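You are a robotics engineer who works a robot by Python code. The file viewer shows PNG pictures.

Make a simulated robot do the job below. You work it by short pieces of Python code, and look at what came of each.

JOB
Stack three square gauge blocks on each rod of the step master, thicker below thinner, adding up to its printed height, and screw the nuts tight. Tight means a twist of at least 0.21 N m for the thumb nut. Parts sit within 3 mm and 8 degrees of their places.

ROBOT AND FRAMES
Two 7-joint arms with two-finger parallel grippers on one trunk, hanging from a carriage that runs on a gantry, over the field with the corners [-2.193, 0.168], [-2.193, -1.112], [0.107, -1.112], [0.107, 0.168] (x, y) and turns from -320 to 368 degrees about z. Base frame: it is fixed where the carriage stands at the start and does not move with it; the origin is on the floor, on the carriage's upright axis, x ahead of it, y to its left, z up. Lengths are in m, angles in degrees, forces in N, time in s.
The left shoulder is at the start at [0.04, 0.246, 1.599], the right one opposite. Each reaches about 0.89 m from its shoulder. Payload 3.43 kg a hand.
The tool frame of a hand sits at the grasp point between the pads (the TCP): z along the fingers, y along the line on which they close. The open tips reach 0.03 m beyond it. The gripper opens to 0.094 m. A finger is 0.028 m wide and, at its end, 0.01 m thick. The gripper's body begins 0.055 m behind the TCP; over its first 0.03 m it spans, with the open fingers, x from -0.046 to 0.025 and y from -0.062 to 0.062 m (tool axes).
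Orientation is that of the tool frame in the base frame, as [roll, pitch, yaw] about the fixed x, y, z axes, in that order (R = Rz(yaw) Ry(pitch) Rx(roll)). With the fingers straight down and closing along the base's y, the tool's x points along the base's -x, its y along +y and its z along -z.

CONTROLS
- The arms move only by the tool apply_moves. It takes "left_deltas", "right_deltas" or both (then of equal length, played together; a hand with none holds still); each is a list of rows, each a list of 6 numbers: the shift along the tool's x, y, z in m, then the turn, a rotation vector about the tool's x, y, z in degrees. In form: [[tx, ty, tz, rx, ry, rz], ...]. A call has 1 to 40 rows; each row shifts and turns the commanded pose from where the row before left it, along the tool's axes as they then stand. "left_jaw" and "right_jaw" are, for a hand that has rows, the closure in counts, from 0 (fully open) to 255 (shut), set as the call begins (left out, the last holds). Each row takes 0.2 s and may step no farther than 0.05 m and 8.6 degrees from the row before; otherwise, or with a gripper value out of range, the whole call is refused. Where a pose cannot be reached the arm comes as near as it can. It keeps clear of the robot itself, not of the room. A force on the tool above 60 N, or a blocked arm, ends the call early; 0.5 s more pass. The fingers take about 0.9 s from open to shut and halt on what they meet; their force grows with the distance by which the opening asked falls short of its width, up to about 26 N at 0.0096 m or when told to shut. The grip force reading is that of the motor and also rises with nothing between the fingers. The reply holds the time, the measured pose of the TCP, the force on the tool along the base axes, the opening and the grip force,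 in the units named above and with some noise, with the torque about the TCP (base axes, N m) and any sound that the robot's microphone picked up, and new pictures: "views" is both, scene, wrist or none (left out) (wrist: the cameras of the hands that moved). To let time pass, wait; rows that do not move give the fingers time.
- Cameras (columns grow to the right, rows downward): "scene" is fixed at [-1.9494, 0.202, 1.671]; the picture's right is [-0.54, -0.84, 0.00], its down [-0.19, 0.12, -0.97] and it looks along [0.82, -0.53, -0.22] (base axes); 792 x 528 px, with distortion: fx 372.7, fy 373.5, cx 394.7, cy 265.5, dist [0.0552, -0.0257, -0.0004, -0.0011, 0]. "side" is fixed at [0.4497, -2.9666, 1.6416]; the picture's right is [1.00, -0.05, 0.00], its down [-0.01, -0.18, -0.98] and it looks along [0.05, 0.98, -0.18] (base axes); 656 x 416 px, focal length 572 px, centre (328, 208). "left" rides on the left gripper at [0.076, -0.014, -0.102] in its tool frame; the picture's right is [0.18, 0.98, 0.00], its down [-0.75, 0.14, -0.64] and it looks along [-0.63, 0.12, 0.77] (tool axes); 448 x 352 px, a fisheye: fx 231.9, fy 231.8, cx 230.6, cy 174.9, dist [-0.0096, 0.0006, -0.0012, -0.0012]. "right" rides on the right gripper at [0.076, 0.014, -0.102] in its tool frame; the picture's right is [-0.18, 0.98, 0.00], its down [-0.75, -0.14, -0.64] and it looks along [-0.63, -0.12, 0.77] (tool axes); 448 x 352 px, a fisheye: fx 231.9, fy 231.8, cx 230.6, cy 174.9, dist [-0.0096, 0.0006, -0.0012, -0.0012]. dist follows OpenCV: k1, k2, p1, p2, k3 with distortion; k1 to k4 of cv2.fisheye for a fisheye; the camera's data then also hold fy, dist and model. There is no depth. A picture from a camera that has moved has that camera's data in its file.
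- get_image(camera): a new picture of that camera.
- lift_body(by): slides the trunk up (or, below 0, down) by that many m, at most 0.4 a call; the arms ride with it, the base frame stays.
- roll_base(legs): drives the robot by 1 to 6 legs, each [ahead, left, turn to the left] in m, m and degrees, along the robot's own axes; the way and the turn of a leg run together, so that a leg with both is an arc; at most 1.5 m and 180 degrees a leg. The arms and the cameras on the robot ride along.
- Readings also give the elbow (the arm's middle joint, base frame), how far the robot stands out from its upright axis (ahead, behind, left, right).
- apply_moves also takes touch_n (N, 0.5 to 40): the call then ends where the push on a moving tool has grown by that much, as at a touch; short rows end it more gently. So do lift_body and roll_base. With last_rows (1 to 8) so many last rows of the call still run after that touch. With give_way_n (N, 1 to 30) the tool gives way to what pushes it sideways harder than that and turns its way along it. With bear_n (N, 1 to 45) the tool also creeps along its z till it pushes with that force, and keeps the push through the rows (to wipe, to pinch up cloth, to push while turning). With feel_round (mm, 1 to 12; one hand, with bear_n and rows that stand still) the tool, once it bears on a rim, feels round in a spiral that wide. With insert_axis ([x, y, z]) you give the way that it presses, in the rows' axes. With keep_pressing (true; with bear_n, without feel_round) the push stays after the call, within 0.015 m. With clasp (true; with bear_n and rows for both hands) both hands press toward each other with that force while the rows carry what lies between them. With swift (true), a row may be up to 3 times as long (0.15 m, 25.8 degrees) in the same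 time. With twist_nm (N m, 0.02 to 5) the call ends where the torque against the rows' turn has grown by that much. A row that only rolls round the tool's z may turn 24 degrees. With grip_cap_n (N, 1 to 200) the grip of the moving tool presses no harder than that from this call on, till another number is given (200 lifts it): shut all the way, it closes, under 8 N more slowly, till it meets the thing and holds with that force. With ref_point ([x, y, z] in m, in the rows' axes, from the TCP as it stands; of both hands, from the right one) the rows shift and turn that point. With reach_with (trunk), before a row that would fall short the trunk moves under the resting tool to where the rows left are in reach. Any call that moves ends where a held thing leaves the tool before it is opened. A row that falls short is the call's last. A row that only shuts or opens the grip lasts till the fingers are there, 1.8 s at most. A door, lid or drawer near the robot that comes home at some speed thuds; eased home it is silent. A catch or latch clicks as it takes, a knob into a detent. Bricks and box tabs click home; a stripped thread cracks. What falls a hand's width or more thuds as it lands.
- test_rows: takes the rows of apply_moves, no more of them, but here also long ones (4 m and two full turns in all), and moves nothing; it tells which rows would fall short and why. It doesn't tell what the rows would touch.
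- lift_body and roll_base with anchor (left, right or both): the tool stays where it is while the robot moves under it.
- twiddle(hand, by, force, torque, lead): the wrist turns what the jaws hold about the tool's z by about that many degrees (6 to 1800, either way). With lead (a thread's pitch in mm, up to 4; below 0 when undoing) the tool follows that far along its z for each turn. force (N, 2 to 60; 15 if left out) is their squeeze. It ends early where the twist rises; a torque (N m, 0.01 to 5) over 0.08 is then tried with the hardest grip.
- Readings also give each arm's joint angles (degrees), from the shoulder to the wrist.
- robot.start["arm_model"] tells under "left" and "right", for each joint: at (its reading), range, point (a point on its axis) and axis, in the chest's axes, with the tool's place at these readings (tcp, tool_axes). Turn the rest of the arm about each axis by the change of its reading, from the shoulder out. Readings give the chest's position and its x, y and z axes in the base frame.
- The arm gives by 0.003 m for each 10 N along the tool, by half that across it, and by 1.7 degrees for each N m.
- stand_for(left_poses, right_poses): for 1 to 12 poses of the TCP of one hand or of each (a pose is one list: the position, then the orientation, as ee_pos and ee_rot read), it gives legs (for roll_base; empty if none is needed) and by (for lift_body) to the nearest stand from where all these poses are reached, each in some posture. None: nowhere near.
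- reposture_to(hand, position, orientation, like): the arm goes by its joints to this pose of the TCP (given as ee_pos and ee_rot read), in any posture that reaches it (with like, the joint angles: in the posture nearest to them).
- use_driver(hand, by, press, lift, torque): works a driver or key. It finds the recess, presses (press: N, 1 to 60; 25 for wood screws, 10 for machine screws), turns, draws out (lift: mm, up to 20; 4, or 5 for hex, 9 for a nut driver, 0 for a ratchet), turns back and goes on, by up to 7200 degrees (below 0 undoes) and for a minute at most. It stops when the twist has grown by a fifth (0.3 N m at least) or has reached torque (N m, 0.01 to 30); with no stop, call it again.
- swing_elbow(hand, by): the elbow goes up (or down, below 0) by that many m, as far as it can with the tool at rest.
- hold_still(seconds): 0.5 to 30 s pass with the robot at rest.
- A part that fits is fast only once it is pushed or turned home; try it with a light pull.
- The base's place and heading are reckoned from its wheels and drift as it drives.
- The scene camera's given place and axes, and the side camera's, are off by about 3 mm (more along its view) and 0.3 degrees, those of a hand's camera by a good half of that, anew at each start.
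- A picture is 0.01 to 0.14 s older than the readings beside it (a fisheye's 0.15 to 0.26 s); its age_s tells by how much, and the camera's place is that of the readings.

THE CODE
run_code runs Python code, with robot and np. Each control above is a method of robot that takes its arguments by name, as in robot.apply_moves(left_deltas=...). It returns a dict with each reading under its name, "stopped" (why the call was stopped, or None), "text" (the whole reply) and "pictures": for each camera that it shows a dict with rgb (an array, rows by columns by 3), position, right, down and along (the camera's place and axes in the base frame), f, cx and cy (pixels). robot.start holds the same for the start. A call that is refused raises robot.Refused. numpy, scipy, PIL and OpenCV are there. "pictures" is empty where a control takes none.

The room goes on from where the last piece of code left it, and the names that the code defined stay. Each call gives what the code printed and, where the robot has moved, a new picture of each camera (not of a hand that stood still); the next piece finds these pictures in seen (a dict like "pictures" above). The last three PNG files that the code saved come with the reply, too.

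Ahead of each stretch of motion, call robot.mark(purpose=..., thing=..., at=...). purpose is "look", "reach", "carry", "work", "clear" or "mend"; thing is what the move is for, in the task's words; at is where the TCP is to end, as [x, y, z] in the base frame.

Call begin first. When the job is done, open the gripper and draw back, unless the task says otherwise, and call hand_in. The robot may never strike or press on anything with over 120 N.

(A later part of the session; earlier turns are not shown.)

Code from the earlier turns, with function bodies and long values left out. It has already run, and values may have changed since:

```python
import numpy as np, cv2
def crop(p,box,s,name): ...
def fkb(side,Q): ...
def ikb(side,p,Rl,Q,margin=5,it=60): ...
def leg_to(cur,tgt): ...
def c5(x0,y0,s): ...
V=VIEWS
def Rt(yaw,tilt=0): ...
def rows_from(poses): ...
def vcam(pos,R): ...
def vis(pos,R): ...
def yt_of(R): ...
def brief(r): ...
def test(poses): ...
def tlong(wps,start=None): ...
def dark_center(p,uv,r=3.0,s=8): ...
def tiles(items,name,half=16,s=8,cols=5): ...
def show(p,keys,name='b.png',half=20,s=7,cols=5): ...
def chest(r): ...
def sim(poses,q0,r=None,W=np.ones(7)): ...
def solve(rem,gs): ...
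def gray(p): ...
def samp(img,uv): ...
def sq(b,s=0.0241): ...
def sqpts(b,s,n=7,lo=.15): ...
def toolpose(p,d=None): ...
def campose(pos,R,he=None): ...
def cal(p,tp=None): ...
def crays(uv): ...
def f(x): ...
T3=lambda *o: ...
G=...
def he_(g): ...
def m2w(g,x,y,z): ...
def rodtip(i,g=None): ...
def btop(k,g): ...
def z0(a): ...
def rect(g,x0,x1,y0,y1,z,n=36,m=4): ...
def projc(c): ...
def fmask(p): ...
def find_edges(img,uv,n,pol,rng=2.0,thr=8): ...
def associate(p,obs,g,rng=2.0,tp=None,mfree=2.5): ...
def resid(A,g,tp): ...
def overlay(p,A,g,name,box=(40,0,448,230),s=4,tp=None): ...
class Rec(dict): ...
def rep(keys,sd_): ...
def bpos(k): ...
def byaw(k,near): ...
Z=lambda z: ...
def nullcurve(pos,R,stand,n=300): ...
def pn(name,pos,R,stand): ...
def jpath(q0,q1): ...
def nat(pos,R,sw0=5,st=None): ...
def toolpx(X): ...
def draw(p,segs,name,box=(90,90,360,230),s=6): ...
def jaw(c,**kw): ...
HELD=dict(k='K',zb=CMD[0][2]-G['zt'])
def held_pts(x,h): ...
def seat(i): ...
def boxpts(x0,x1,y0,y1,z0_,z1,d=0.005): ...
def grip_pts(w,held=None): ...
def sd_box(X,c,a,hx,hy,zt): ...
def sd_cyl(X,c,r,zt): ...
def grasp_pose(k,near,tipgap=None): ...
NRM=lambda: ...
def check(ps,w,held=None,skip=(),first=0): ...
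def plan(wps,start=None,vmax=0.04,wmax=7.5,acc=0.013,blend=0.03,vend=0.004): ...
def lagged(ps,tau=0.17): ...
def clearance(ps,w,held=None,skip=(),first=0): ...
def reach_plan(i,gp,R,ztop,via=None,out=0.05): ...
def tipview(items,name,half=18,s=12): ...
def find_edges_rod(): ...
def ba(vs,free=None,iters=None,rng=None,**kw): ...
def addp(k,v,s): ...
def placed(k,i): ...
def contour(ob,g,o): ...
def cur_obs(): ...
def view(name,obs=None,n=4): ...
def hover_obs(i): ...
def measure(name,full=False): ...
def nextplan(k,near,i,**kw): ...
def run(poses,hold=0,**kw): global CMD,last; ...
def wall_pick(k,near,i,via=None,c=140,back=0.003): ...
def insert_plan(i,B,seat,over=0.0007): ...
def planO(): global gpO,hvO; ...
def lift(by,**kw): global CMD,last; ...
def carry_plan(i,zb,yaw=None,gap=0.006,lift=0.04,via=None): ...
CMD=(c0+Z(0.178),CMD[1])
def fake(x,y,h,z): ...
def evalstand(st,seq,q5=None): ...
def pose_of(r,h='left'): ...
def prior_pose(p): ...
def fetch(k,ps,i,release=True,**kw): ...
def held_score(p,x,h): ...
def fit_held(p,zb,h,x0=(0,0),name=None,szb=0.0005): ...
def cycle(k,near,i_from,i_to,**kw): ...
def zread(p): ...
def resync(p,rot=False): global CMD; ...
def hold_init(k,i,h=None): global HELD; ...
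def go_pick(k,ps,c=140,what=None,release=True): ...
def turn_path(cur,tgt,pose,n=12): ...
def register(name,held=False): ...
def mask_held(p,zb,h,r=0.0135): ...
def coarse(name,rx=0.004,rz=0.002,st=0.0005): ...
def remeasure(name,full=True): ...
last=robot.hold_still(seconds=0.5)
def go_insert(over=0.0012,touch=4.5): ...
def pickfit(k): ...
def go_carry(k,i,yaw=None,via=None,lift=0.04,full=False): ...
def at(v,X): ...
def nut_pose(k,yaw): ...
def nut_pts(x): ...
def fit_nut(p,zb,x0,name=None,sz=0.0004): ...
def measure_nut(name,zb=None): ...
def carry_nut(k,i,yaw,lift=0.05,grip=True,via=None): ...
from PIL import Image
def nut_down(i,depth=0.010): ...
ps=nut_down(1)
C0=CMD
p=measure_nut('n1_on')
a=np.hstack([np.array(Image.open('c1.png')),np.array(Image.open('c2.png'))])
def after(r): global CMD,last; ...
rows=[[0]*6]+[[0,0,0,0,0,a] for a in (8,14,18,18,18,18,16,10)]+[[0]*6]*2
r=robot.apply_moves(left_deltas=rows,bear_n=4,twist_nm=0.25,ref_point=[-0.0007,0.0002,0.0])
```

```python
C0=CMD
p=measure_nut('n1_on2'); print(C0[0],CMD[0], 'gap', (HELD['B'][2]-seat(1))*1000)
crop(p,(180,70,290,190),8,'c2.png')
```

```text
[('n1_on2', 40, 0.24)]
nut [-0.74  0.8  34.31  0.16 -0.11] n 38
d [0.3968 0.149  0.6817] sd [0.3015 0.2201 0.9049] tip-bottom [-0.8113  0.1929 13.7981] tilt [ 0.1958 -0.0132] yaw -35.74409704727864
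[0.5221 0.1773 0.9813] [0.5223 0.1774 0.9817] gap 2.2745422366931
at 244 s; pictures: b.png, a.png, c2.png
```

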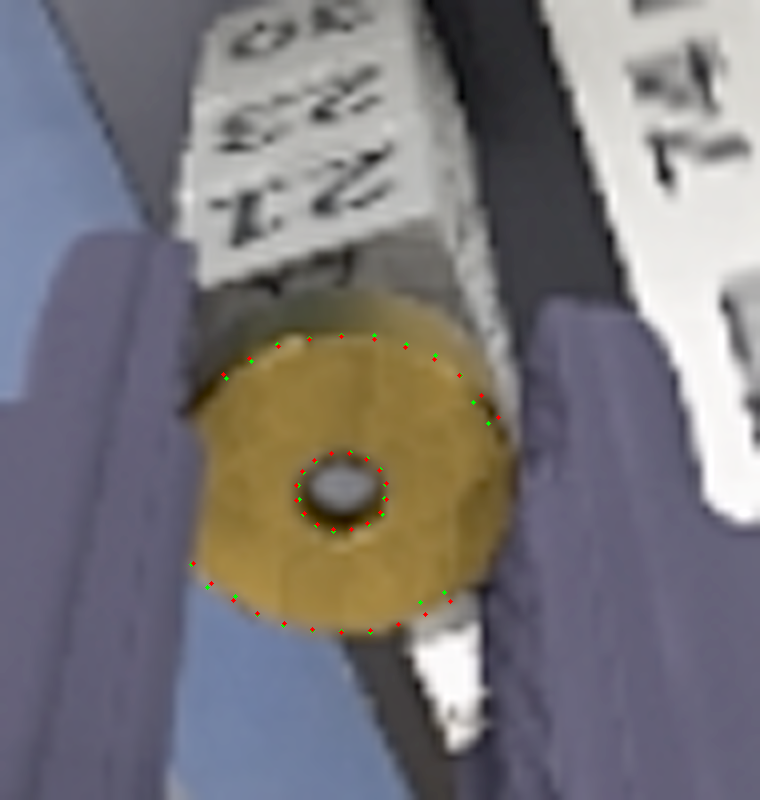

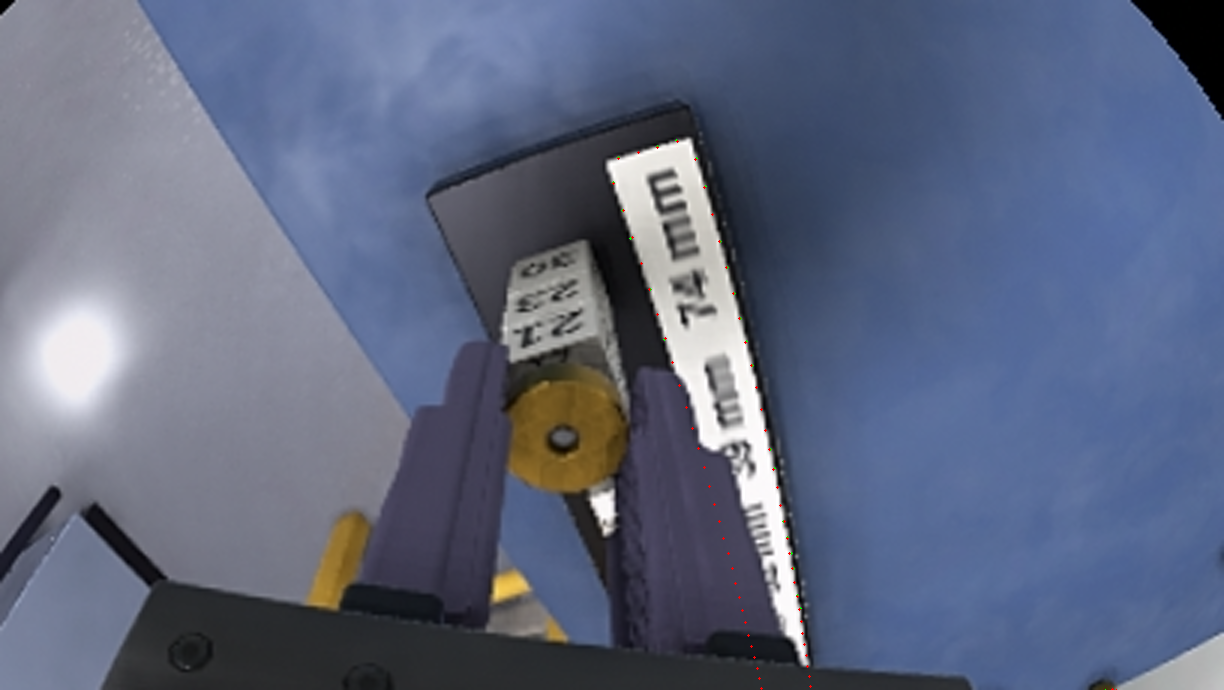

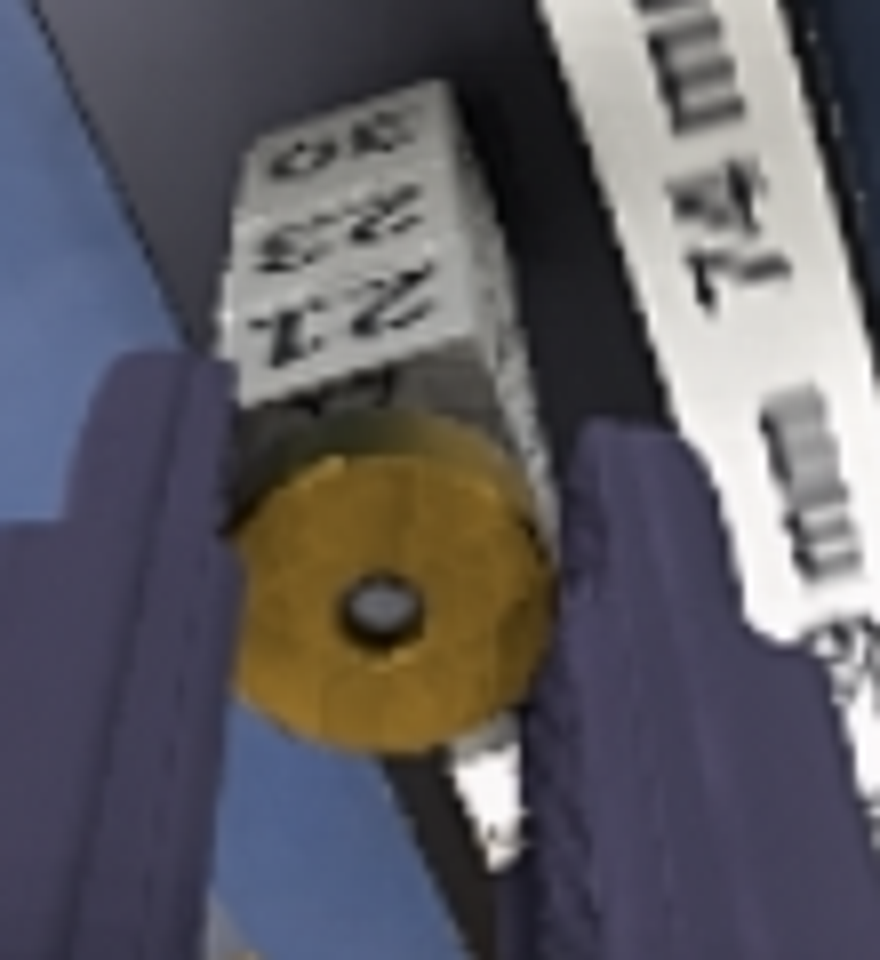

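```python
robot.mark(purpose='work',thing='thumb nut on the 74 mm rod',at=(CMD[0]-Z(0.002)).tolist())
r=robot.twiddle(hand='left',by=1080,force=15,torque=0.29,lead=1.0); after(r); print(r['text'])
```

```text
t 303.3 pos [0.5244, 0.1768, 0.9802] rot [-179.5, 0.3, -129.4] F [-0.3, -0.3, 0.5] T [0.0, -0.02, -0.01] w 0.0409 g 0.1 q [-17   2  -1 108  85 -91  17] elbow [0.28 0.36 1.2 ] chest 1.531 stop None
   ['fingers rolled: 635.0', 'strokes: 5'] [-0.01, 0.09, 0.01]
t: 303.3
left_ee_pos: [0.5244, 0.1768, 0.9802]
left_ee_rot: [-179.5, 0.3, -129.4]
left_wrist_force: [-0.3, -0.3, 0.5]
left_mean force: [-0.01, 0.09, 0.01]
left_torque: [0.0, -0.02, -0.01]
left_grip_width: 0.0409
left_finger_force: 0.1
left_joint angles: [-17.2, 1.6, -1.2, 107.6, 84.8, -90.9, 16.9]
left_elbow: [0.2801, 0.3553, 1.196]
right_ee_pos: [0.1427, -0.3052, 1.0416]
right_ee_rot: [179.7, 0.1, 99.5]
right_wrist_force: [0.4, -0.2, -1.0]
right_mean force: [-0.05, 0.07, -0.05]
right_torque: [0.01, -0.01, 0.03]
right_grip_width: 0.0937
right_finger_force: 0.0
right_joint angles: [-8.1, 0.0, 3.9, 109.5, 3.1, -101.2, 24.2]
right_elbow: [-0.0668, -0.013, 1.1921]
trunk travel left (down, up): [-0.683, 0.098]
robot x, y, heading: [0.0991, 0.1694, -49.5]
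stands out: [0.43, 0.094, 0.374, 0.337]
chest position: [0.104, 0.1651, 1.5313]
chest axes: [[0.6499, -0.76, 0.0], [0.76, 0.6499, 0.0], [0.0, 0.0, 1.0]]
fingers rolled: 635.0
strokes: 5
at 303 s; pictures: scene, left, side
```

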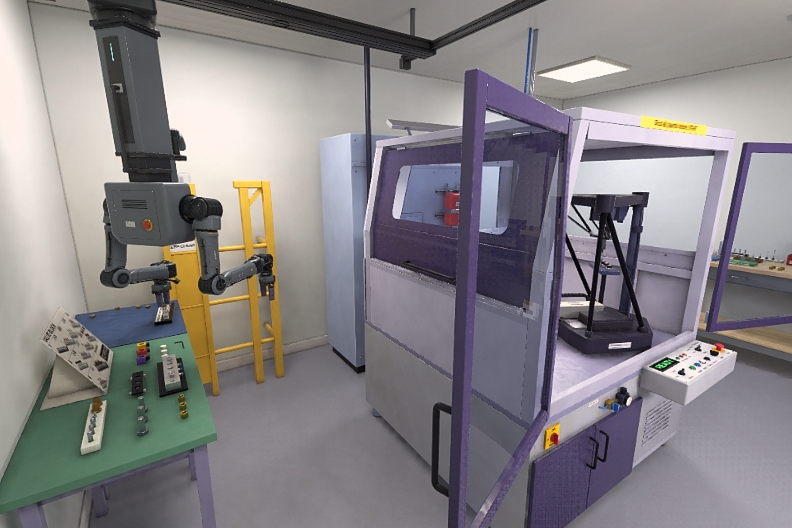

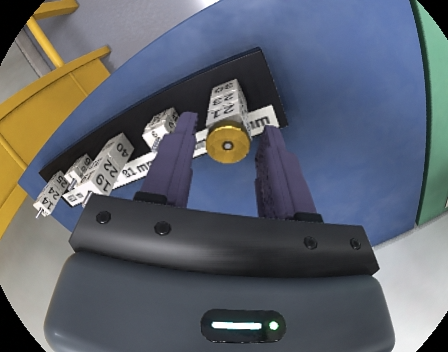

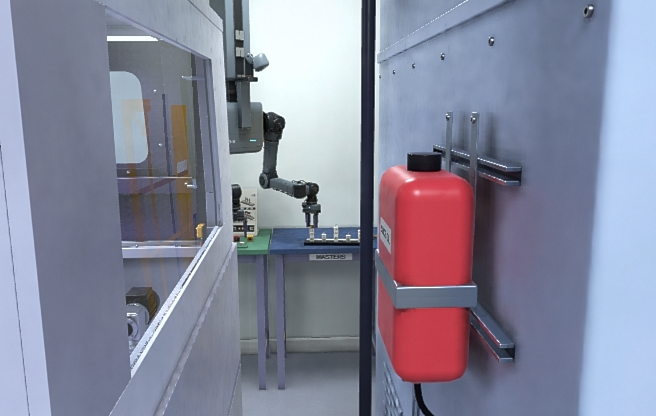

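```python
print({k:r[k] for k in r if k not in('text','pictures')}.keys())
p=measure_nut('n1_tw1'); print('gap', (HELD['B'][2]-seat(1))*1000)
crop(p,(180,70,290,190),8,'c2.png')
a=np.hstack([np.array(Image.open('c2.png'))]); crop(V['n1_on2'],(180,70,290,190),8,'c1.png'); Image.fromarray(np.hstack([np.array(Image.open('c1.png')),a])).save('c.png'); overlay(p,p['A'],G,'a.png',s=3); fit_nut(p,HELD['zb'],HELD['x'],'b.png')
Image.open('c.png').save('c3.png')
```

```text
dict_keys(['stopped', 't', 'left_ee_pos', 'left_ee_rot', 'left_wrist_force', 'left_mean force', 'left_torque', 'left_grip_width', 'left_finger_force', 'left_joint angles', 'left_elbow', 'right_ee_pos', 'right_ee_rot', 'right_wrist_force', 'right_mean force', 'right_torque', 'right_grip_width', 'right_finger_force', 'right_joint angles', 'right_elbow', 'trunk travel left (down, up)', 'robot x, y, heading', 'stands out', 'chest position', 'chest axes', 'fingers rolled', 'strokes'])
[('n1_tw1', 84, 0.27)]
nut [-0.19  0.78 34.3   0.23 -0.15] n 38
d [-0.4395  0.9287 -0.3192] sd [0.2638 0.2616 0.34  ] tip-bottom [-0.6663 -0.7126 14.8438] tilt [ 0.459 -0.062] yaw 50.69820105205153
gap 1.2288456233174871
nut [-0.19  0.78 34.3   0.23 -0.15] n 38
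at 303 s; pictures: a.png, b.png, c3.png
```

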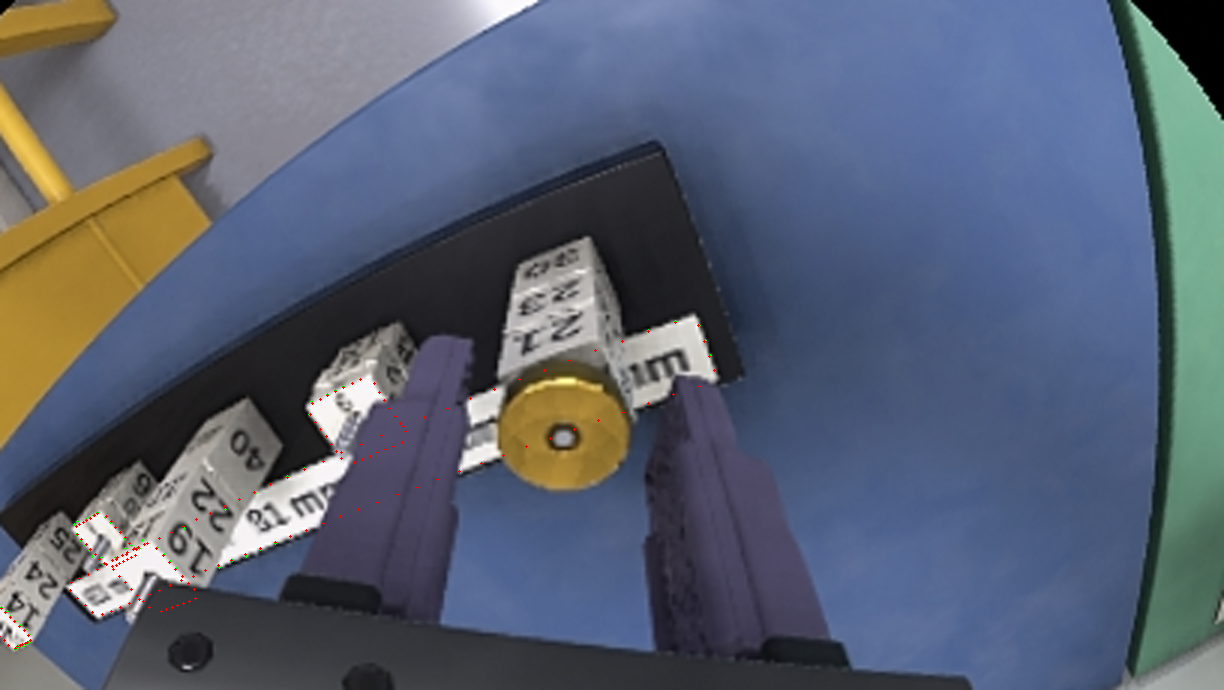

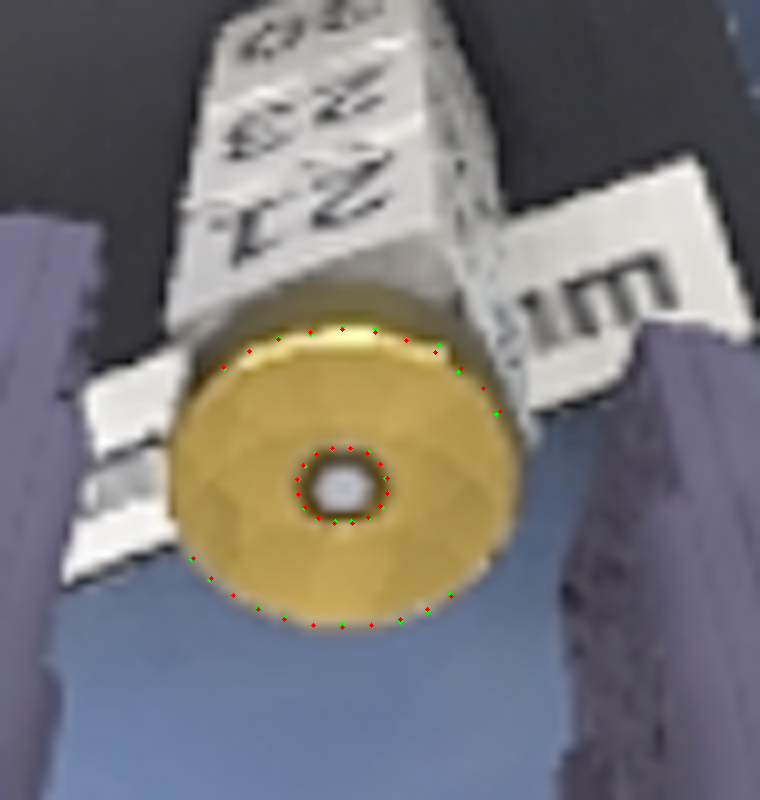

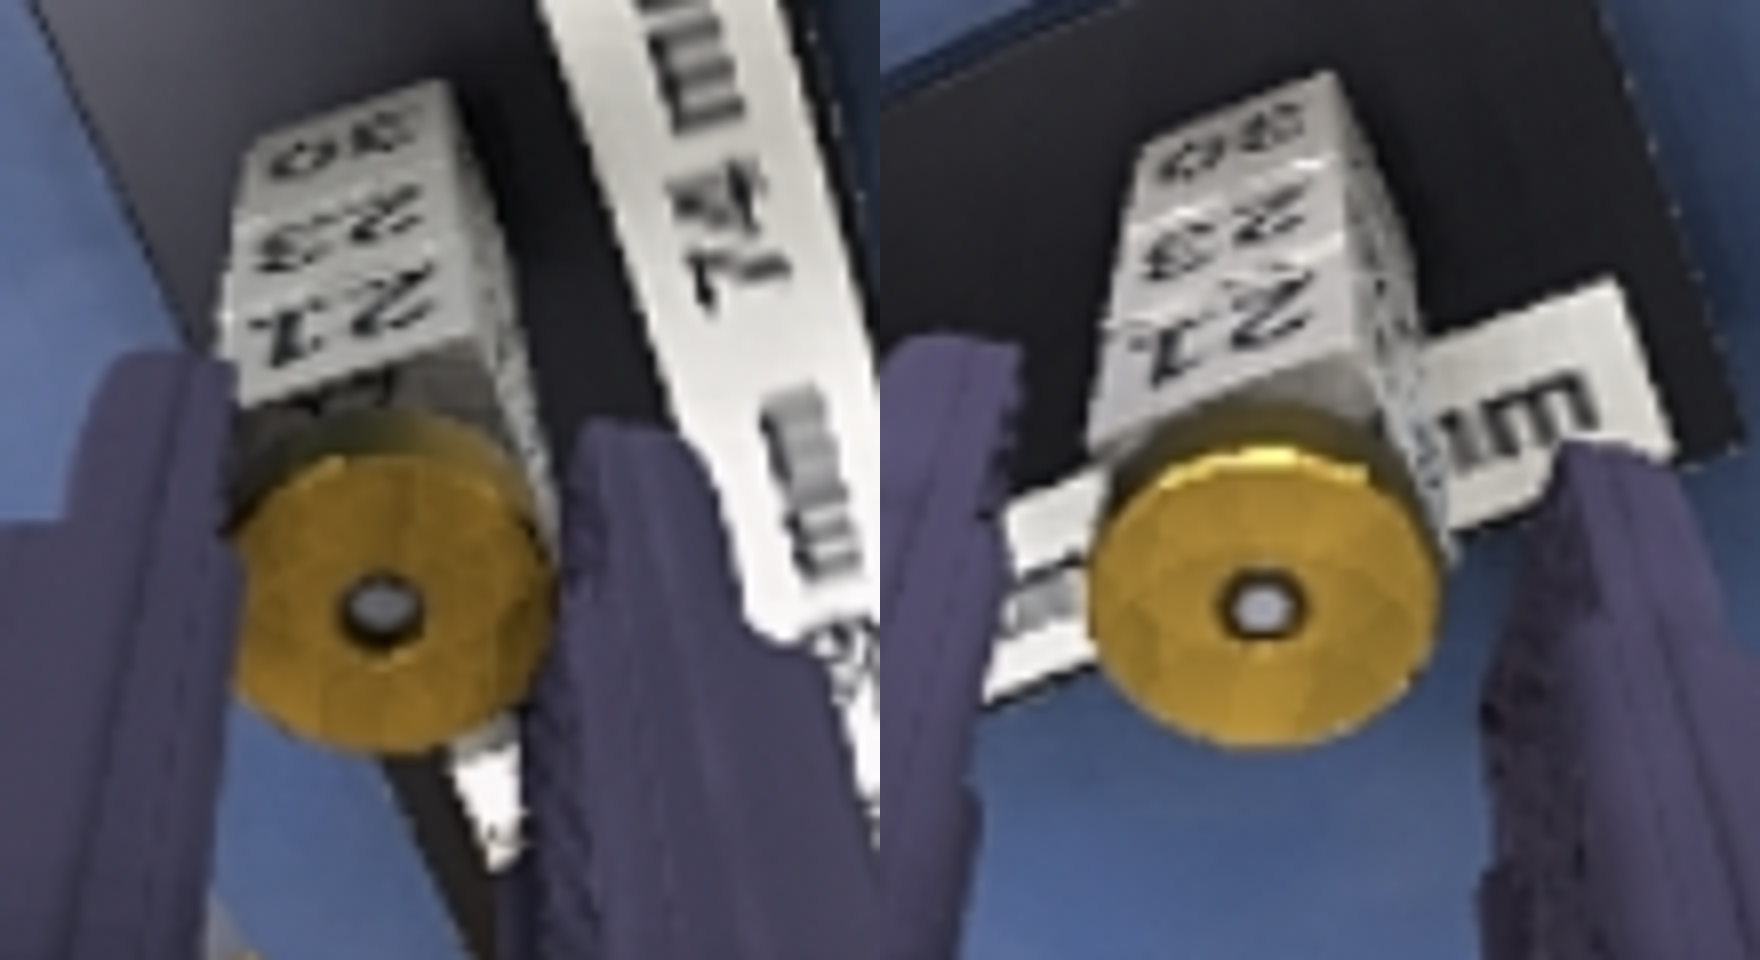

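```python
r=robot.twiddle(hand='left',by=720,force=15,torque=0.29,lead=1.0); after(r)
p=measure_nut('n1_tw2'); print('gap', (HELD['B'][2]-seat(1))*1000)
crop(p,(150,50,310,200),6,'c2.png')
```

```text
t 357.5 pos [0.5229, 0.1768, 0.9773] rot [-179.5, 0.1, 51.5] F [-0.8, 0.5, -0.3] T [-0.04, 0.01, 0.0] w 0.0409 g 0.1 q [ -25   -8   16  114    6  -88 -103] elbow [0.22 0.36 1.21] chest 1.532 stop None
   ['fingers rolled: 720.0', 'strokes: 7'] [0.11, -0.19, -0.26]
[('n1_tw2', 128, 0.19)]
nut [ 0.08  0.63 34.31  0.23  0.24] n 36
d [0.1235 0.8029 0.2889] sd [0.1515 0.1766 0.2167] tip-bottom [-0.2349  0.6024 17.6032] tilt [-0.4596  0.2655] yaw -128.37950656800217
gap -1.530527096067269
at 358 s; pictures: scene, left, side, b.png, a.png, c2.png
```

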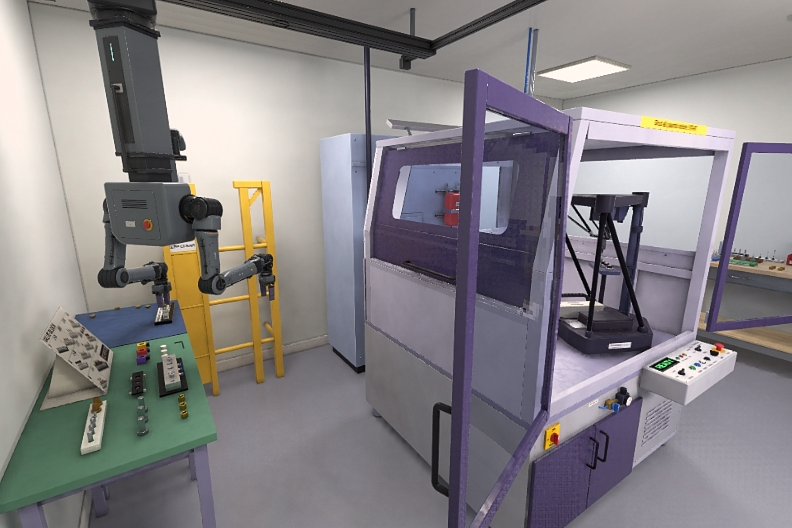

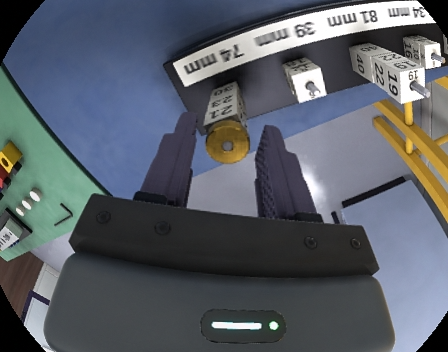

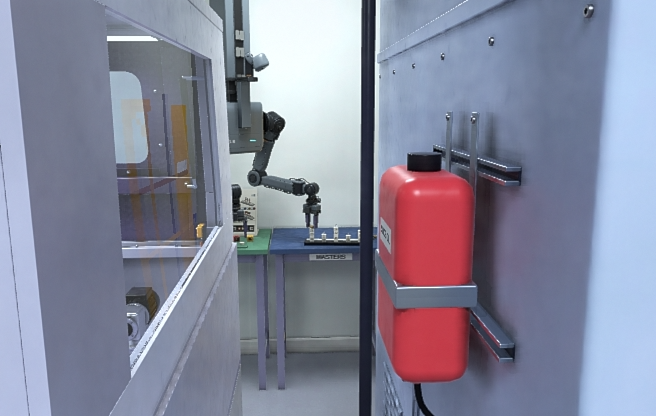

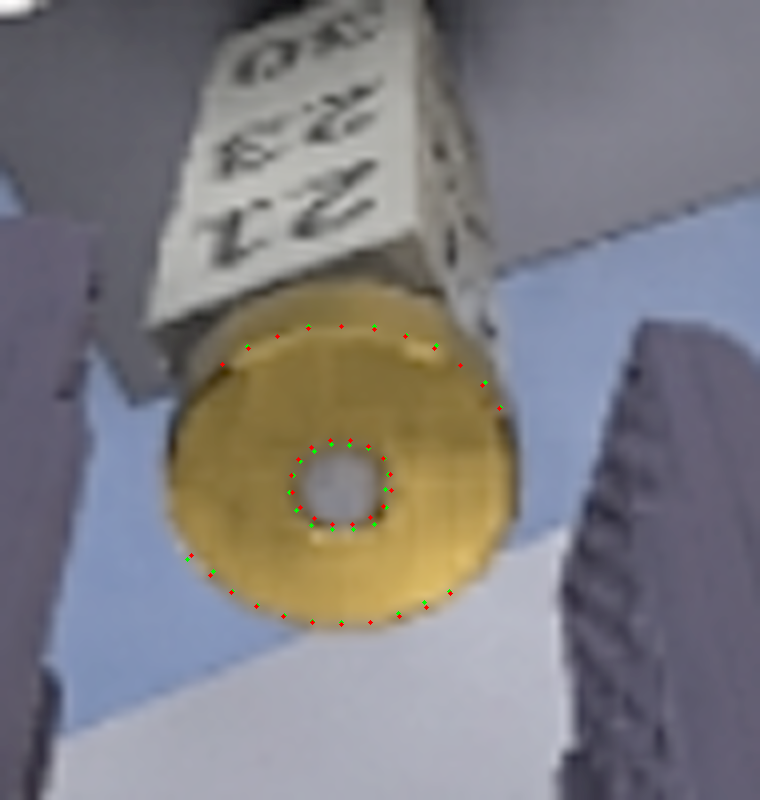

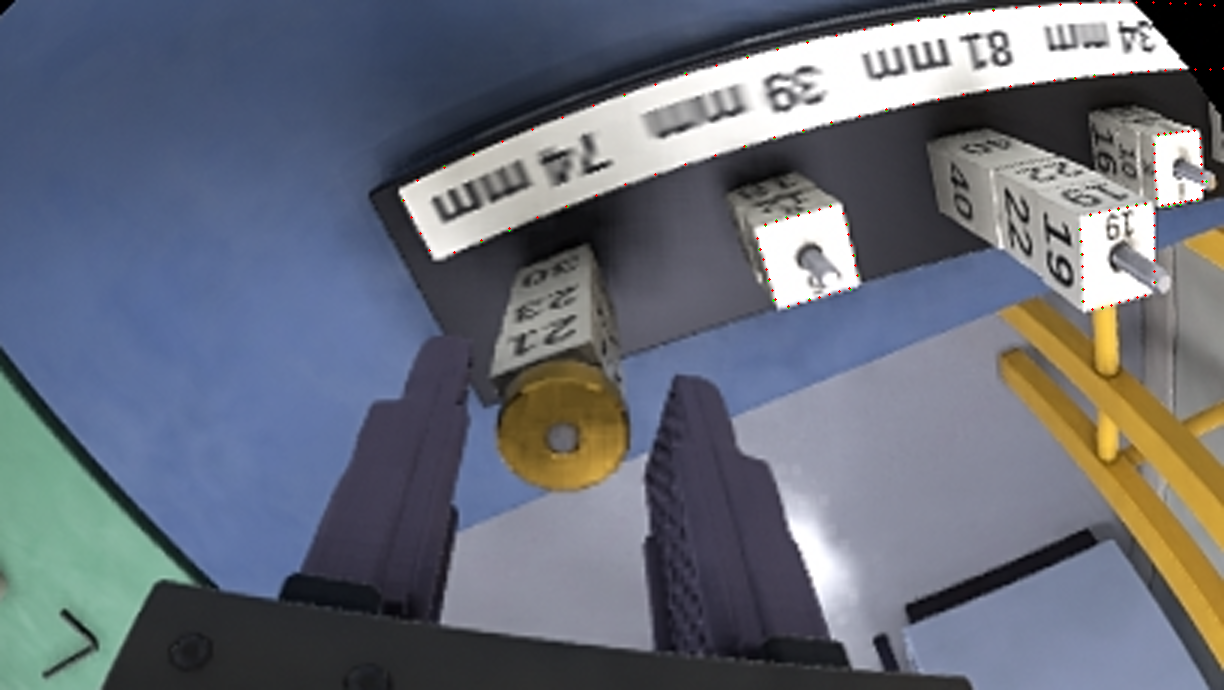

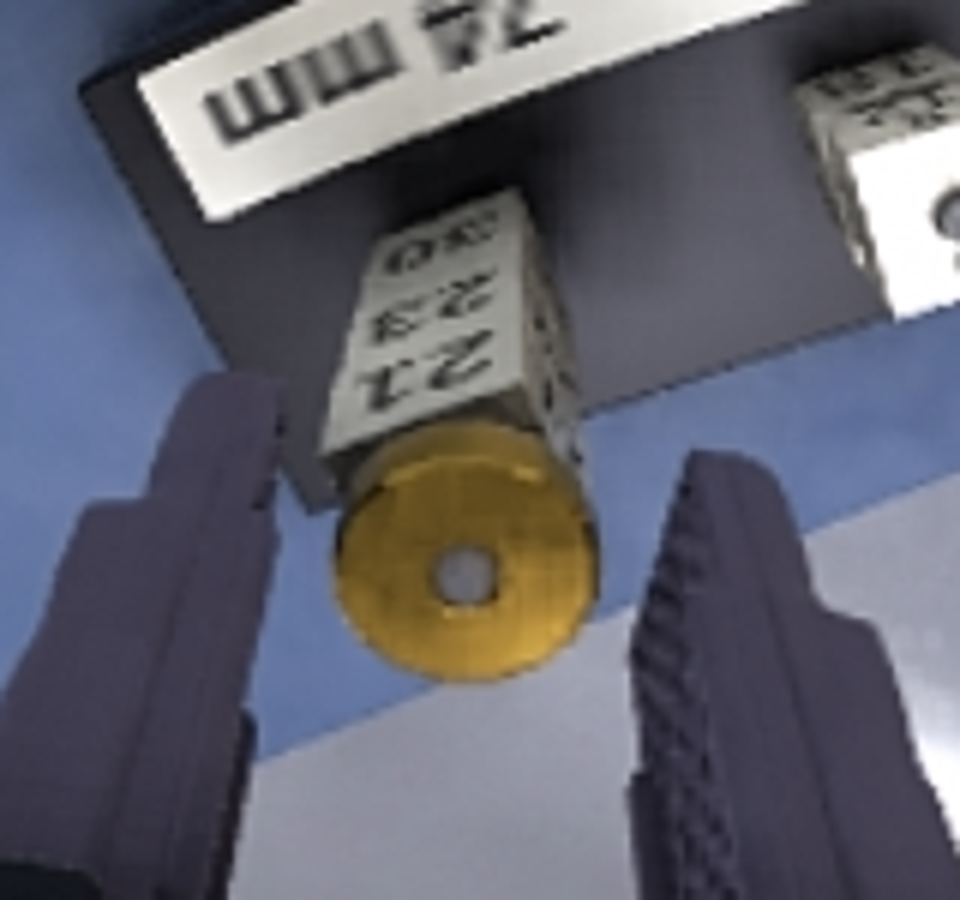

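```python
def roll_rows(total,dz=0.0,vmax=22.,acc=8.,vend=6.):
    n=1
    while True:
        v=np.minimum(np.minimum(vmax,acc*np.arange(1,n+1)),vend+acc*np.arange(n)[::-1])
        if v.sum()>=abs(total): break
        n+=1
    v=v*total/v.sum()
    return [[0,0,float(dz*a/total),0,0,float(a)] for a in v]
def tz(r): return -r['left_torque'][2]
back=roll_rows(-200,-0.0015); print(len(back),robot.test_rows(left_deltas=back))
robot.mark(purpose='work',thing='thumb nut on the 74 mm rod',at=(CMD[0]+Z(0.001)).tolist())
r=robot.apply_moves(left_deltas=back); after(r)
r=robot.apply_moves(left_deltas=[[0]*6],left_jaw=255,grip_cap_n=18); after(r)
r=robot.apply_moves(left_deltas=roll_rows(260,0.00072,vmax=10,acc=5,vend=5)+[[0]*6]*2,twist_nm=0.12); after(r)
```

```text
12 {'stopped': None, 'text': 'every row is in reach', 'every row is in reach': '', 'pictures': {}}
t 360.3 pos [0.524, 0.1762, 0.9793] rot [179.8, 0.1, -108.3] F [-0.2, 0.3, -0.1] T [-0.01, 0.01, -0.01] w 0.0409 g 0.1 q [-20   0   2 110  67 -90  52] elbow [0.26 0.36 1.2 ] chest 1.531 stop None
   ["left joints allow a turn about the tool's z of: [330.0, -130.0]"] None
t 362.1 pos [0.5239, 0.1761, 0.9792] rot [179.8, 0.1, -108.3] F [-0.4, -0.5, 0.6] T [0.02, -0.01, 0.03] w 0.0271 g 14.0 q [-20  -1   2 110  67 -90  52] elbow [0.26 0.36 1.2 ] chest 1.531 stop None
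   ["left joints allow a turn about the tool's z of: [330.0, -130.0]"] [0.11, -0.08, 0.08]
t 363.6 pos [0.5236, 0.1761, 0.979] rot [179.8, 0.1, -129.1] F [-0.4, 0.7, 0.3] T [0.03, -0.04, -0.14] w 0.0260 g 13.9 q [-22  -2   3 111  58 -89  39] elbow [0.25 0.36 1.2 ] chest 1.531 stop stopped in row 3 (left hand): the torque grew by the amount asked; the commanded pose is now the measured one
   ["left joints allow a turn about the tool's z of: [310.0, -150.0]", 'stopped in row 3 (left hand): the torque grew by the amount asked; the commanded pose is now the measured one'] None
at 364 s; pictures: scene, left, side
```

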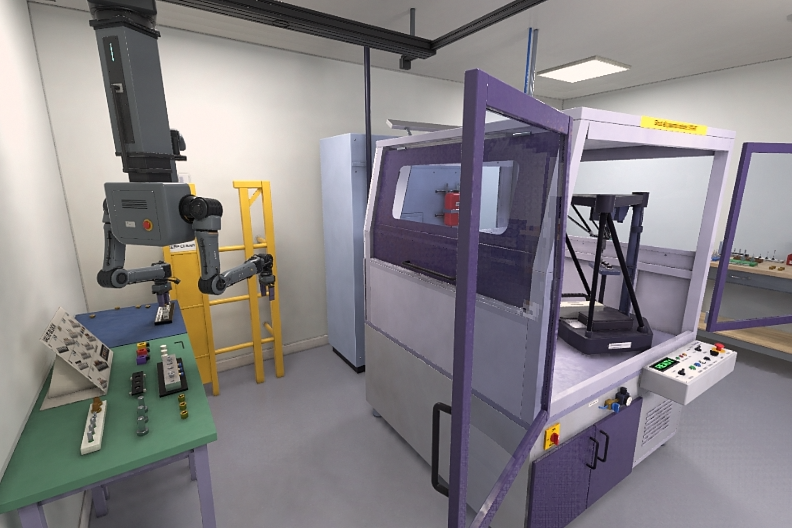

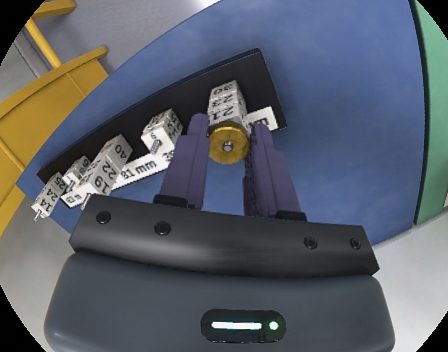

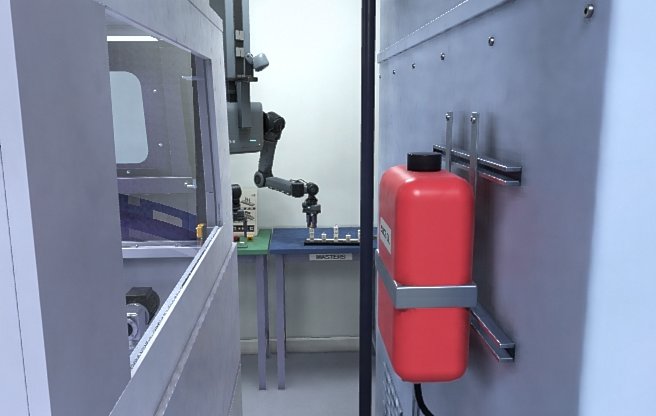

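```python
r=robot.get_image(camera='left'); print(r['text'][:300])
r=robot.hold_still(seconds=0.5); after(r)
p=view('n1_tw3'); crop(p,(180,70,290,190),8,'c2.png')
```

```text
taken
t 364.1 pos [0.5236, 0.1761, 0.979] rot [179.8, 0.2, -128.9] F [-0.1, 1.4, -0.2] T [0.0, 0.02, -0.14] w 0.0260 g 14.0 q [-22  -2   3 111  58 -89  39] elbow [0.25 0.36 1.2 ] chest 1.531 stop None
   [] [-0.38, 0.0, -0.4]
at 364 s; pictures: scene, side, c2.png
```

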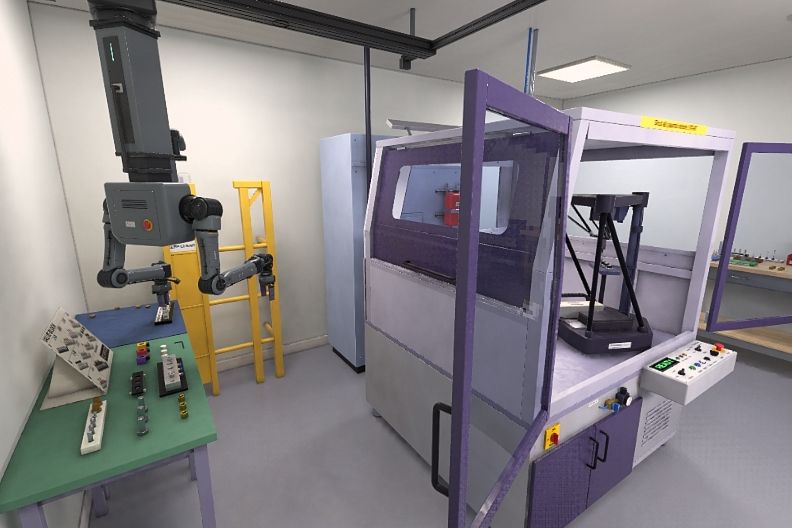

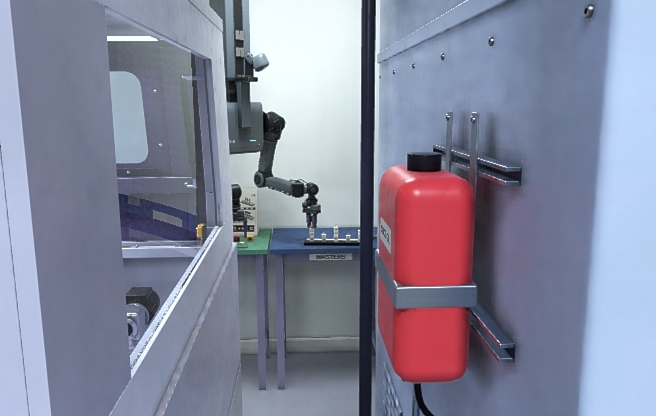

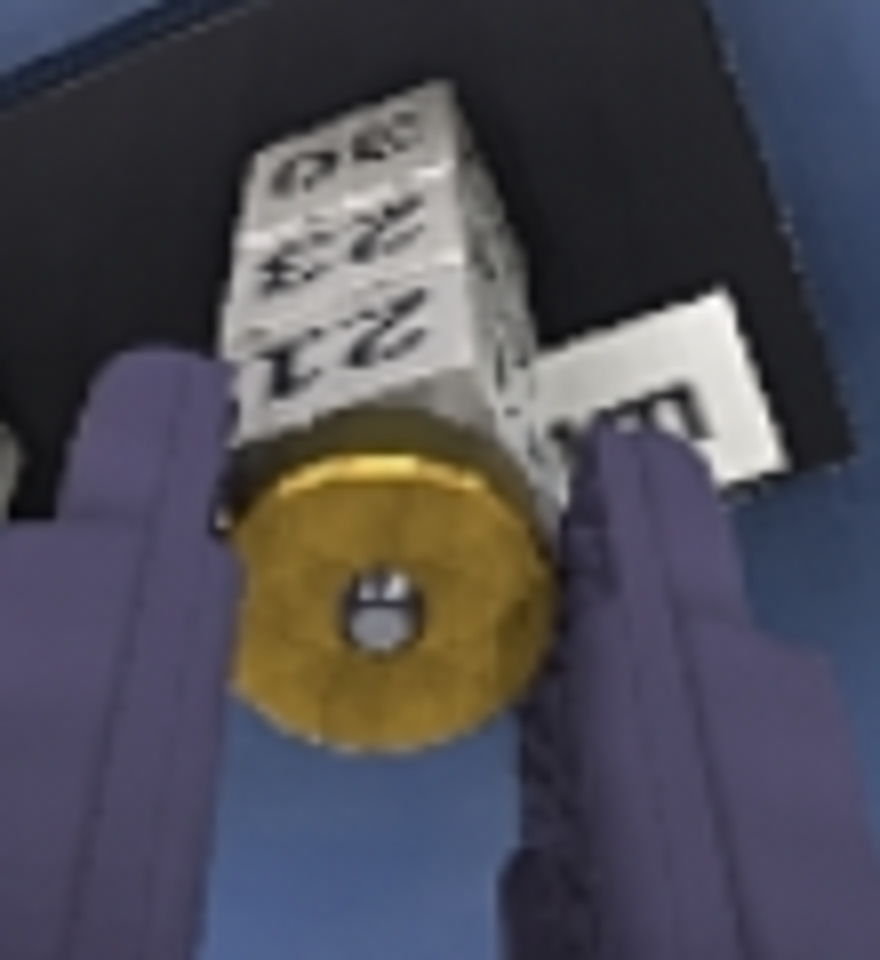

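```python
r=robot.apply_moves(left_deltas=[[0,0,0,0,0,1.5]]*3+[[0]*6],left_jaw=255,grip_cap_n=200,twist_nm=0.3); after(r)
```

```text
t 365.7 pos [0.5236, 0.1762, 0.979] rot [179.9, 0.2, -132.9] F [0.0, 0.0, 1.4] T [0.12, -0.04, 0.04] w 0.0263 g 25.6 q [-22  -2   4 111  56 -89  36] elbow [0.25 0.36 1.2 ] chest 1.531 stop None
   ["left joints allow a turn about the tool's z of: [310.0, -150.0]"] None
at 366 s; pictures: scene, left, side
```

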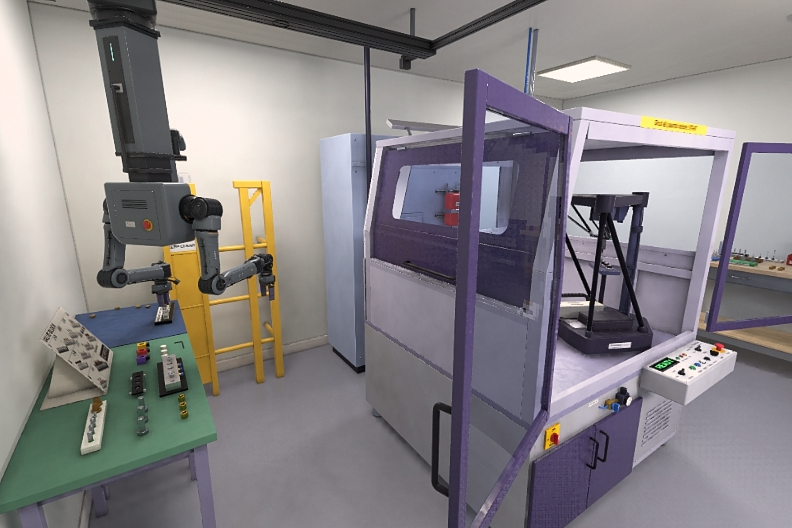

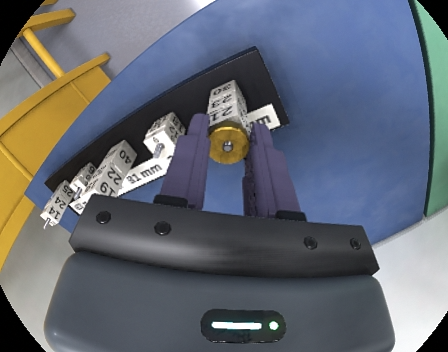

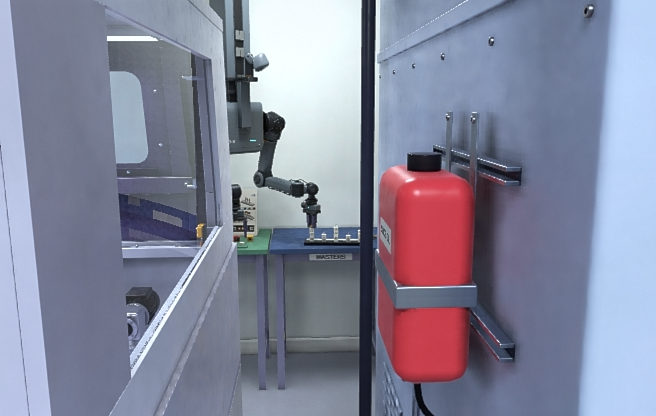

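```python
r=robot.apply_moves(left_deltas=[[0,0,0.000006,0,0,2.0]]*30+[[0]*6],twist_nm=0.23); after(r)
```

```text
t 366.9 pos [0.5235, 0.1762, 0.979] rot [179.9, 0.2, -137.1] F [-0.8, -1.4, 0.3] T [-0.04, -0.1, -0.02] w 0.0263 g 25.4 q [-22  -2   4 112  54 -89  34] elbow [0.25 0.36 1.21] chest 1.531 stop stopped in row 3 (left hand): the torque grew by the amount asked; the commanded pose is now the measured one
   ["left joints allow a turn about the tool's z of: [310.0, -160.0]", 'stopped in row 3 (left hand): the torque grew by the amount asked; the commanded pose is now the measured one'] None
at 367 s; pictures: scene, left, side
```

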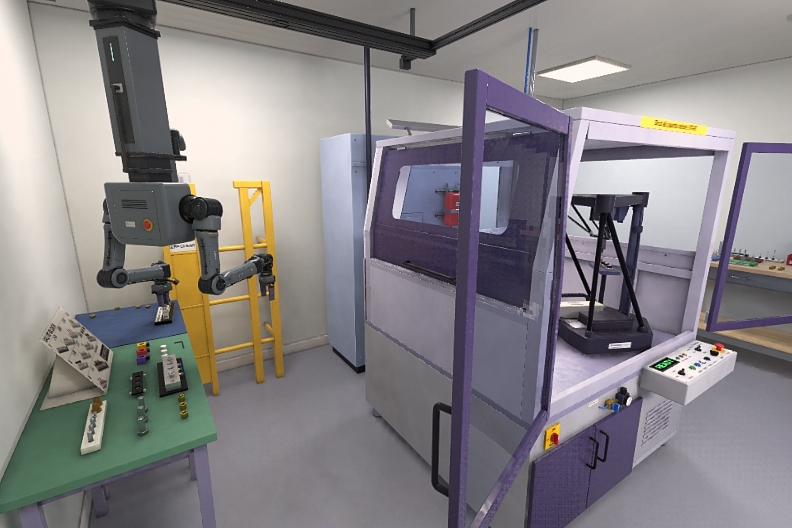

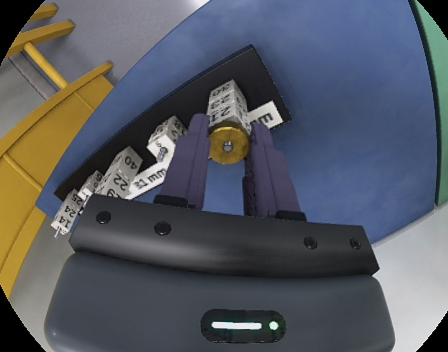

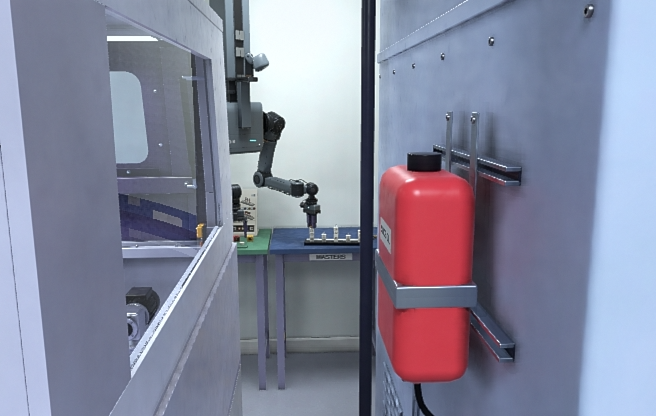

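```python
r=robot.apply_moves(left_deltas=[[0,0,0,0,0,0.8]]*3+[[0]*6]*2,twist_nm=0.4); after(r)
```

```text
t 368.3 pos [0.5235, 0.1762, 0.979] rot [-179.9, 0.2, -139.0] F [0.0, 0.5, 0.4] T [0.14, 0.06, -0.01] w 0.0263 g 25.1 q [-22  -2   4 112  53 -89  32] elbow [0.24 0.36 1.21] chest 1.531 stop None
   ["left joints allow a turn about the tool's z of: [300.0, -160.0]"] [0.05, 0.03, 0.87]
at 368 s; pictures: scene, side
```

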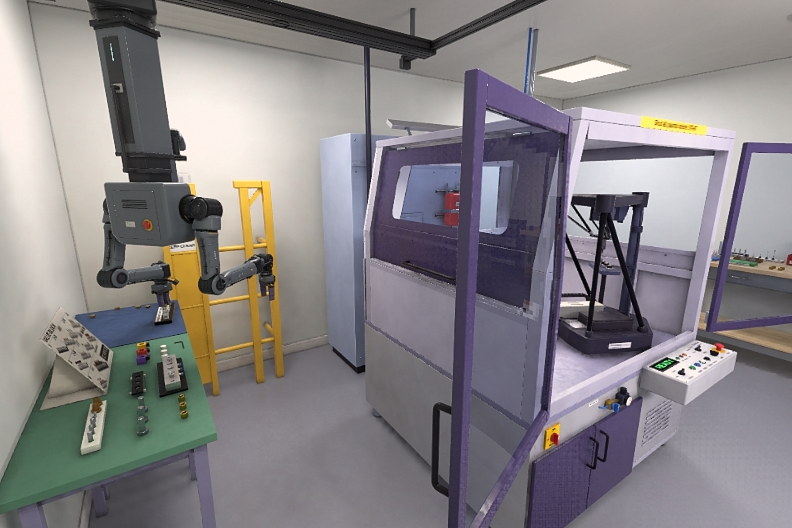

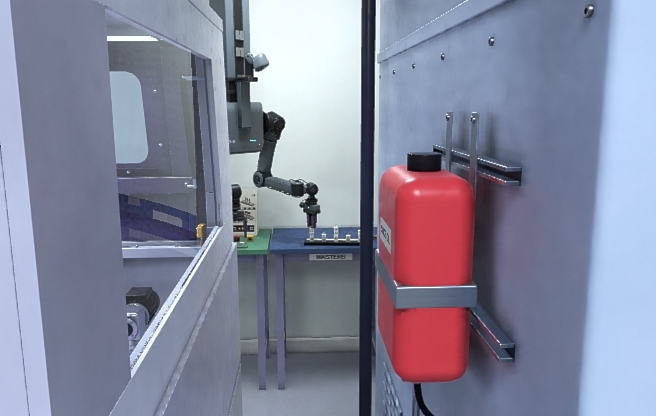

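```python
r=robot.twiddle(hand='left',by=120,force=20,torque=0.29,lead=1.0); after(r)
p=view('n1_tw4'); crop(p,(180,70,290,190),8,'c2.png')
```

```text
t 398.4 pos [0.5242, 0.1783, 0.9786] rot [-179.9, 0.4, 177.4] F [-0.2, 0.0, -0.5] T [0.02, 0.01, 0.0] w 0.0410 g 0.1 q [-19  -2   2 109  73 -89 -29] elbow [0.26 0.35 1.2 ] chest 1.531 stop the twist at the wrist rose to the torque asked for
   ['fingers rolled: 96.0', 'strokes: 5', 'stopped: the twist at the wrist rose to the torque asked for'] [0.17, -0.08, -0.28]
at 398 s; pictures: scene, left, side, c2.png
```

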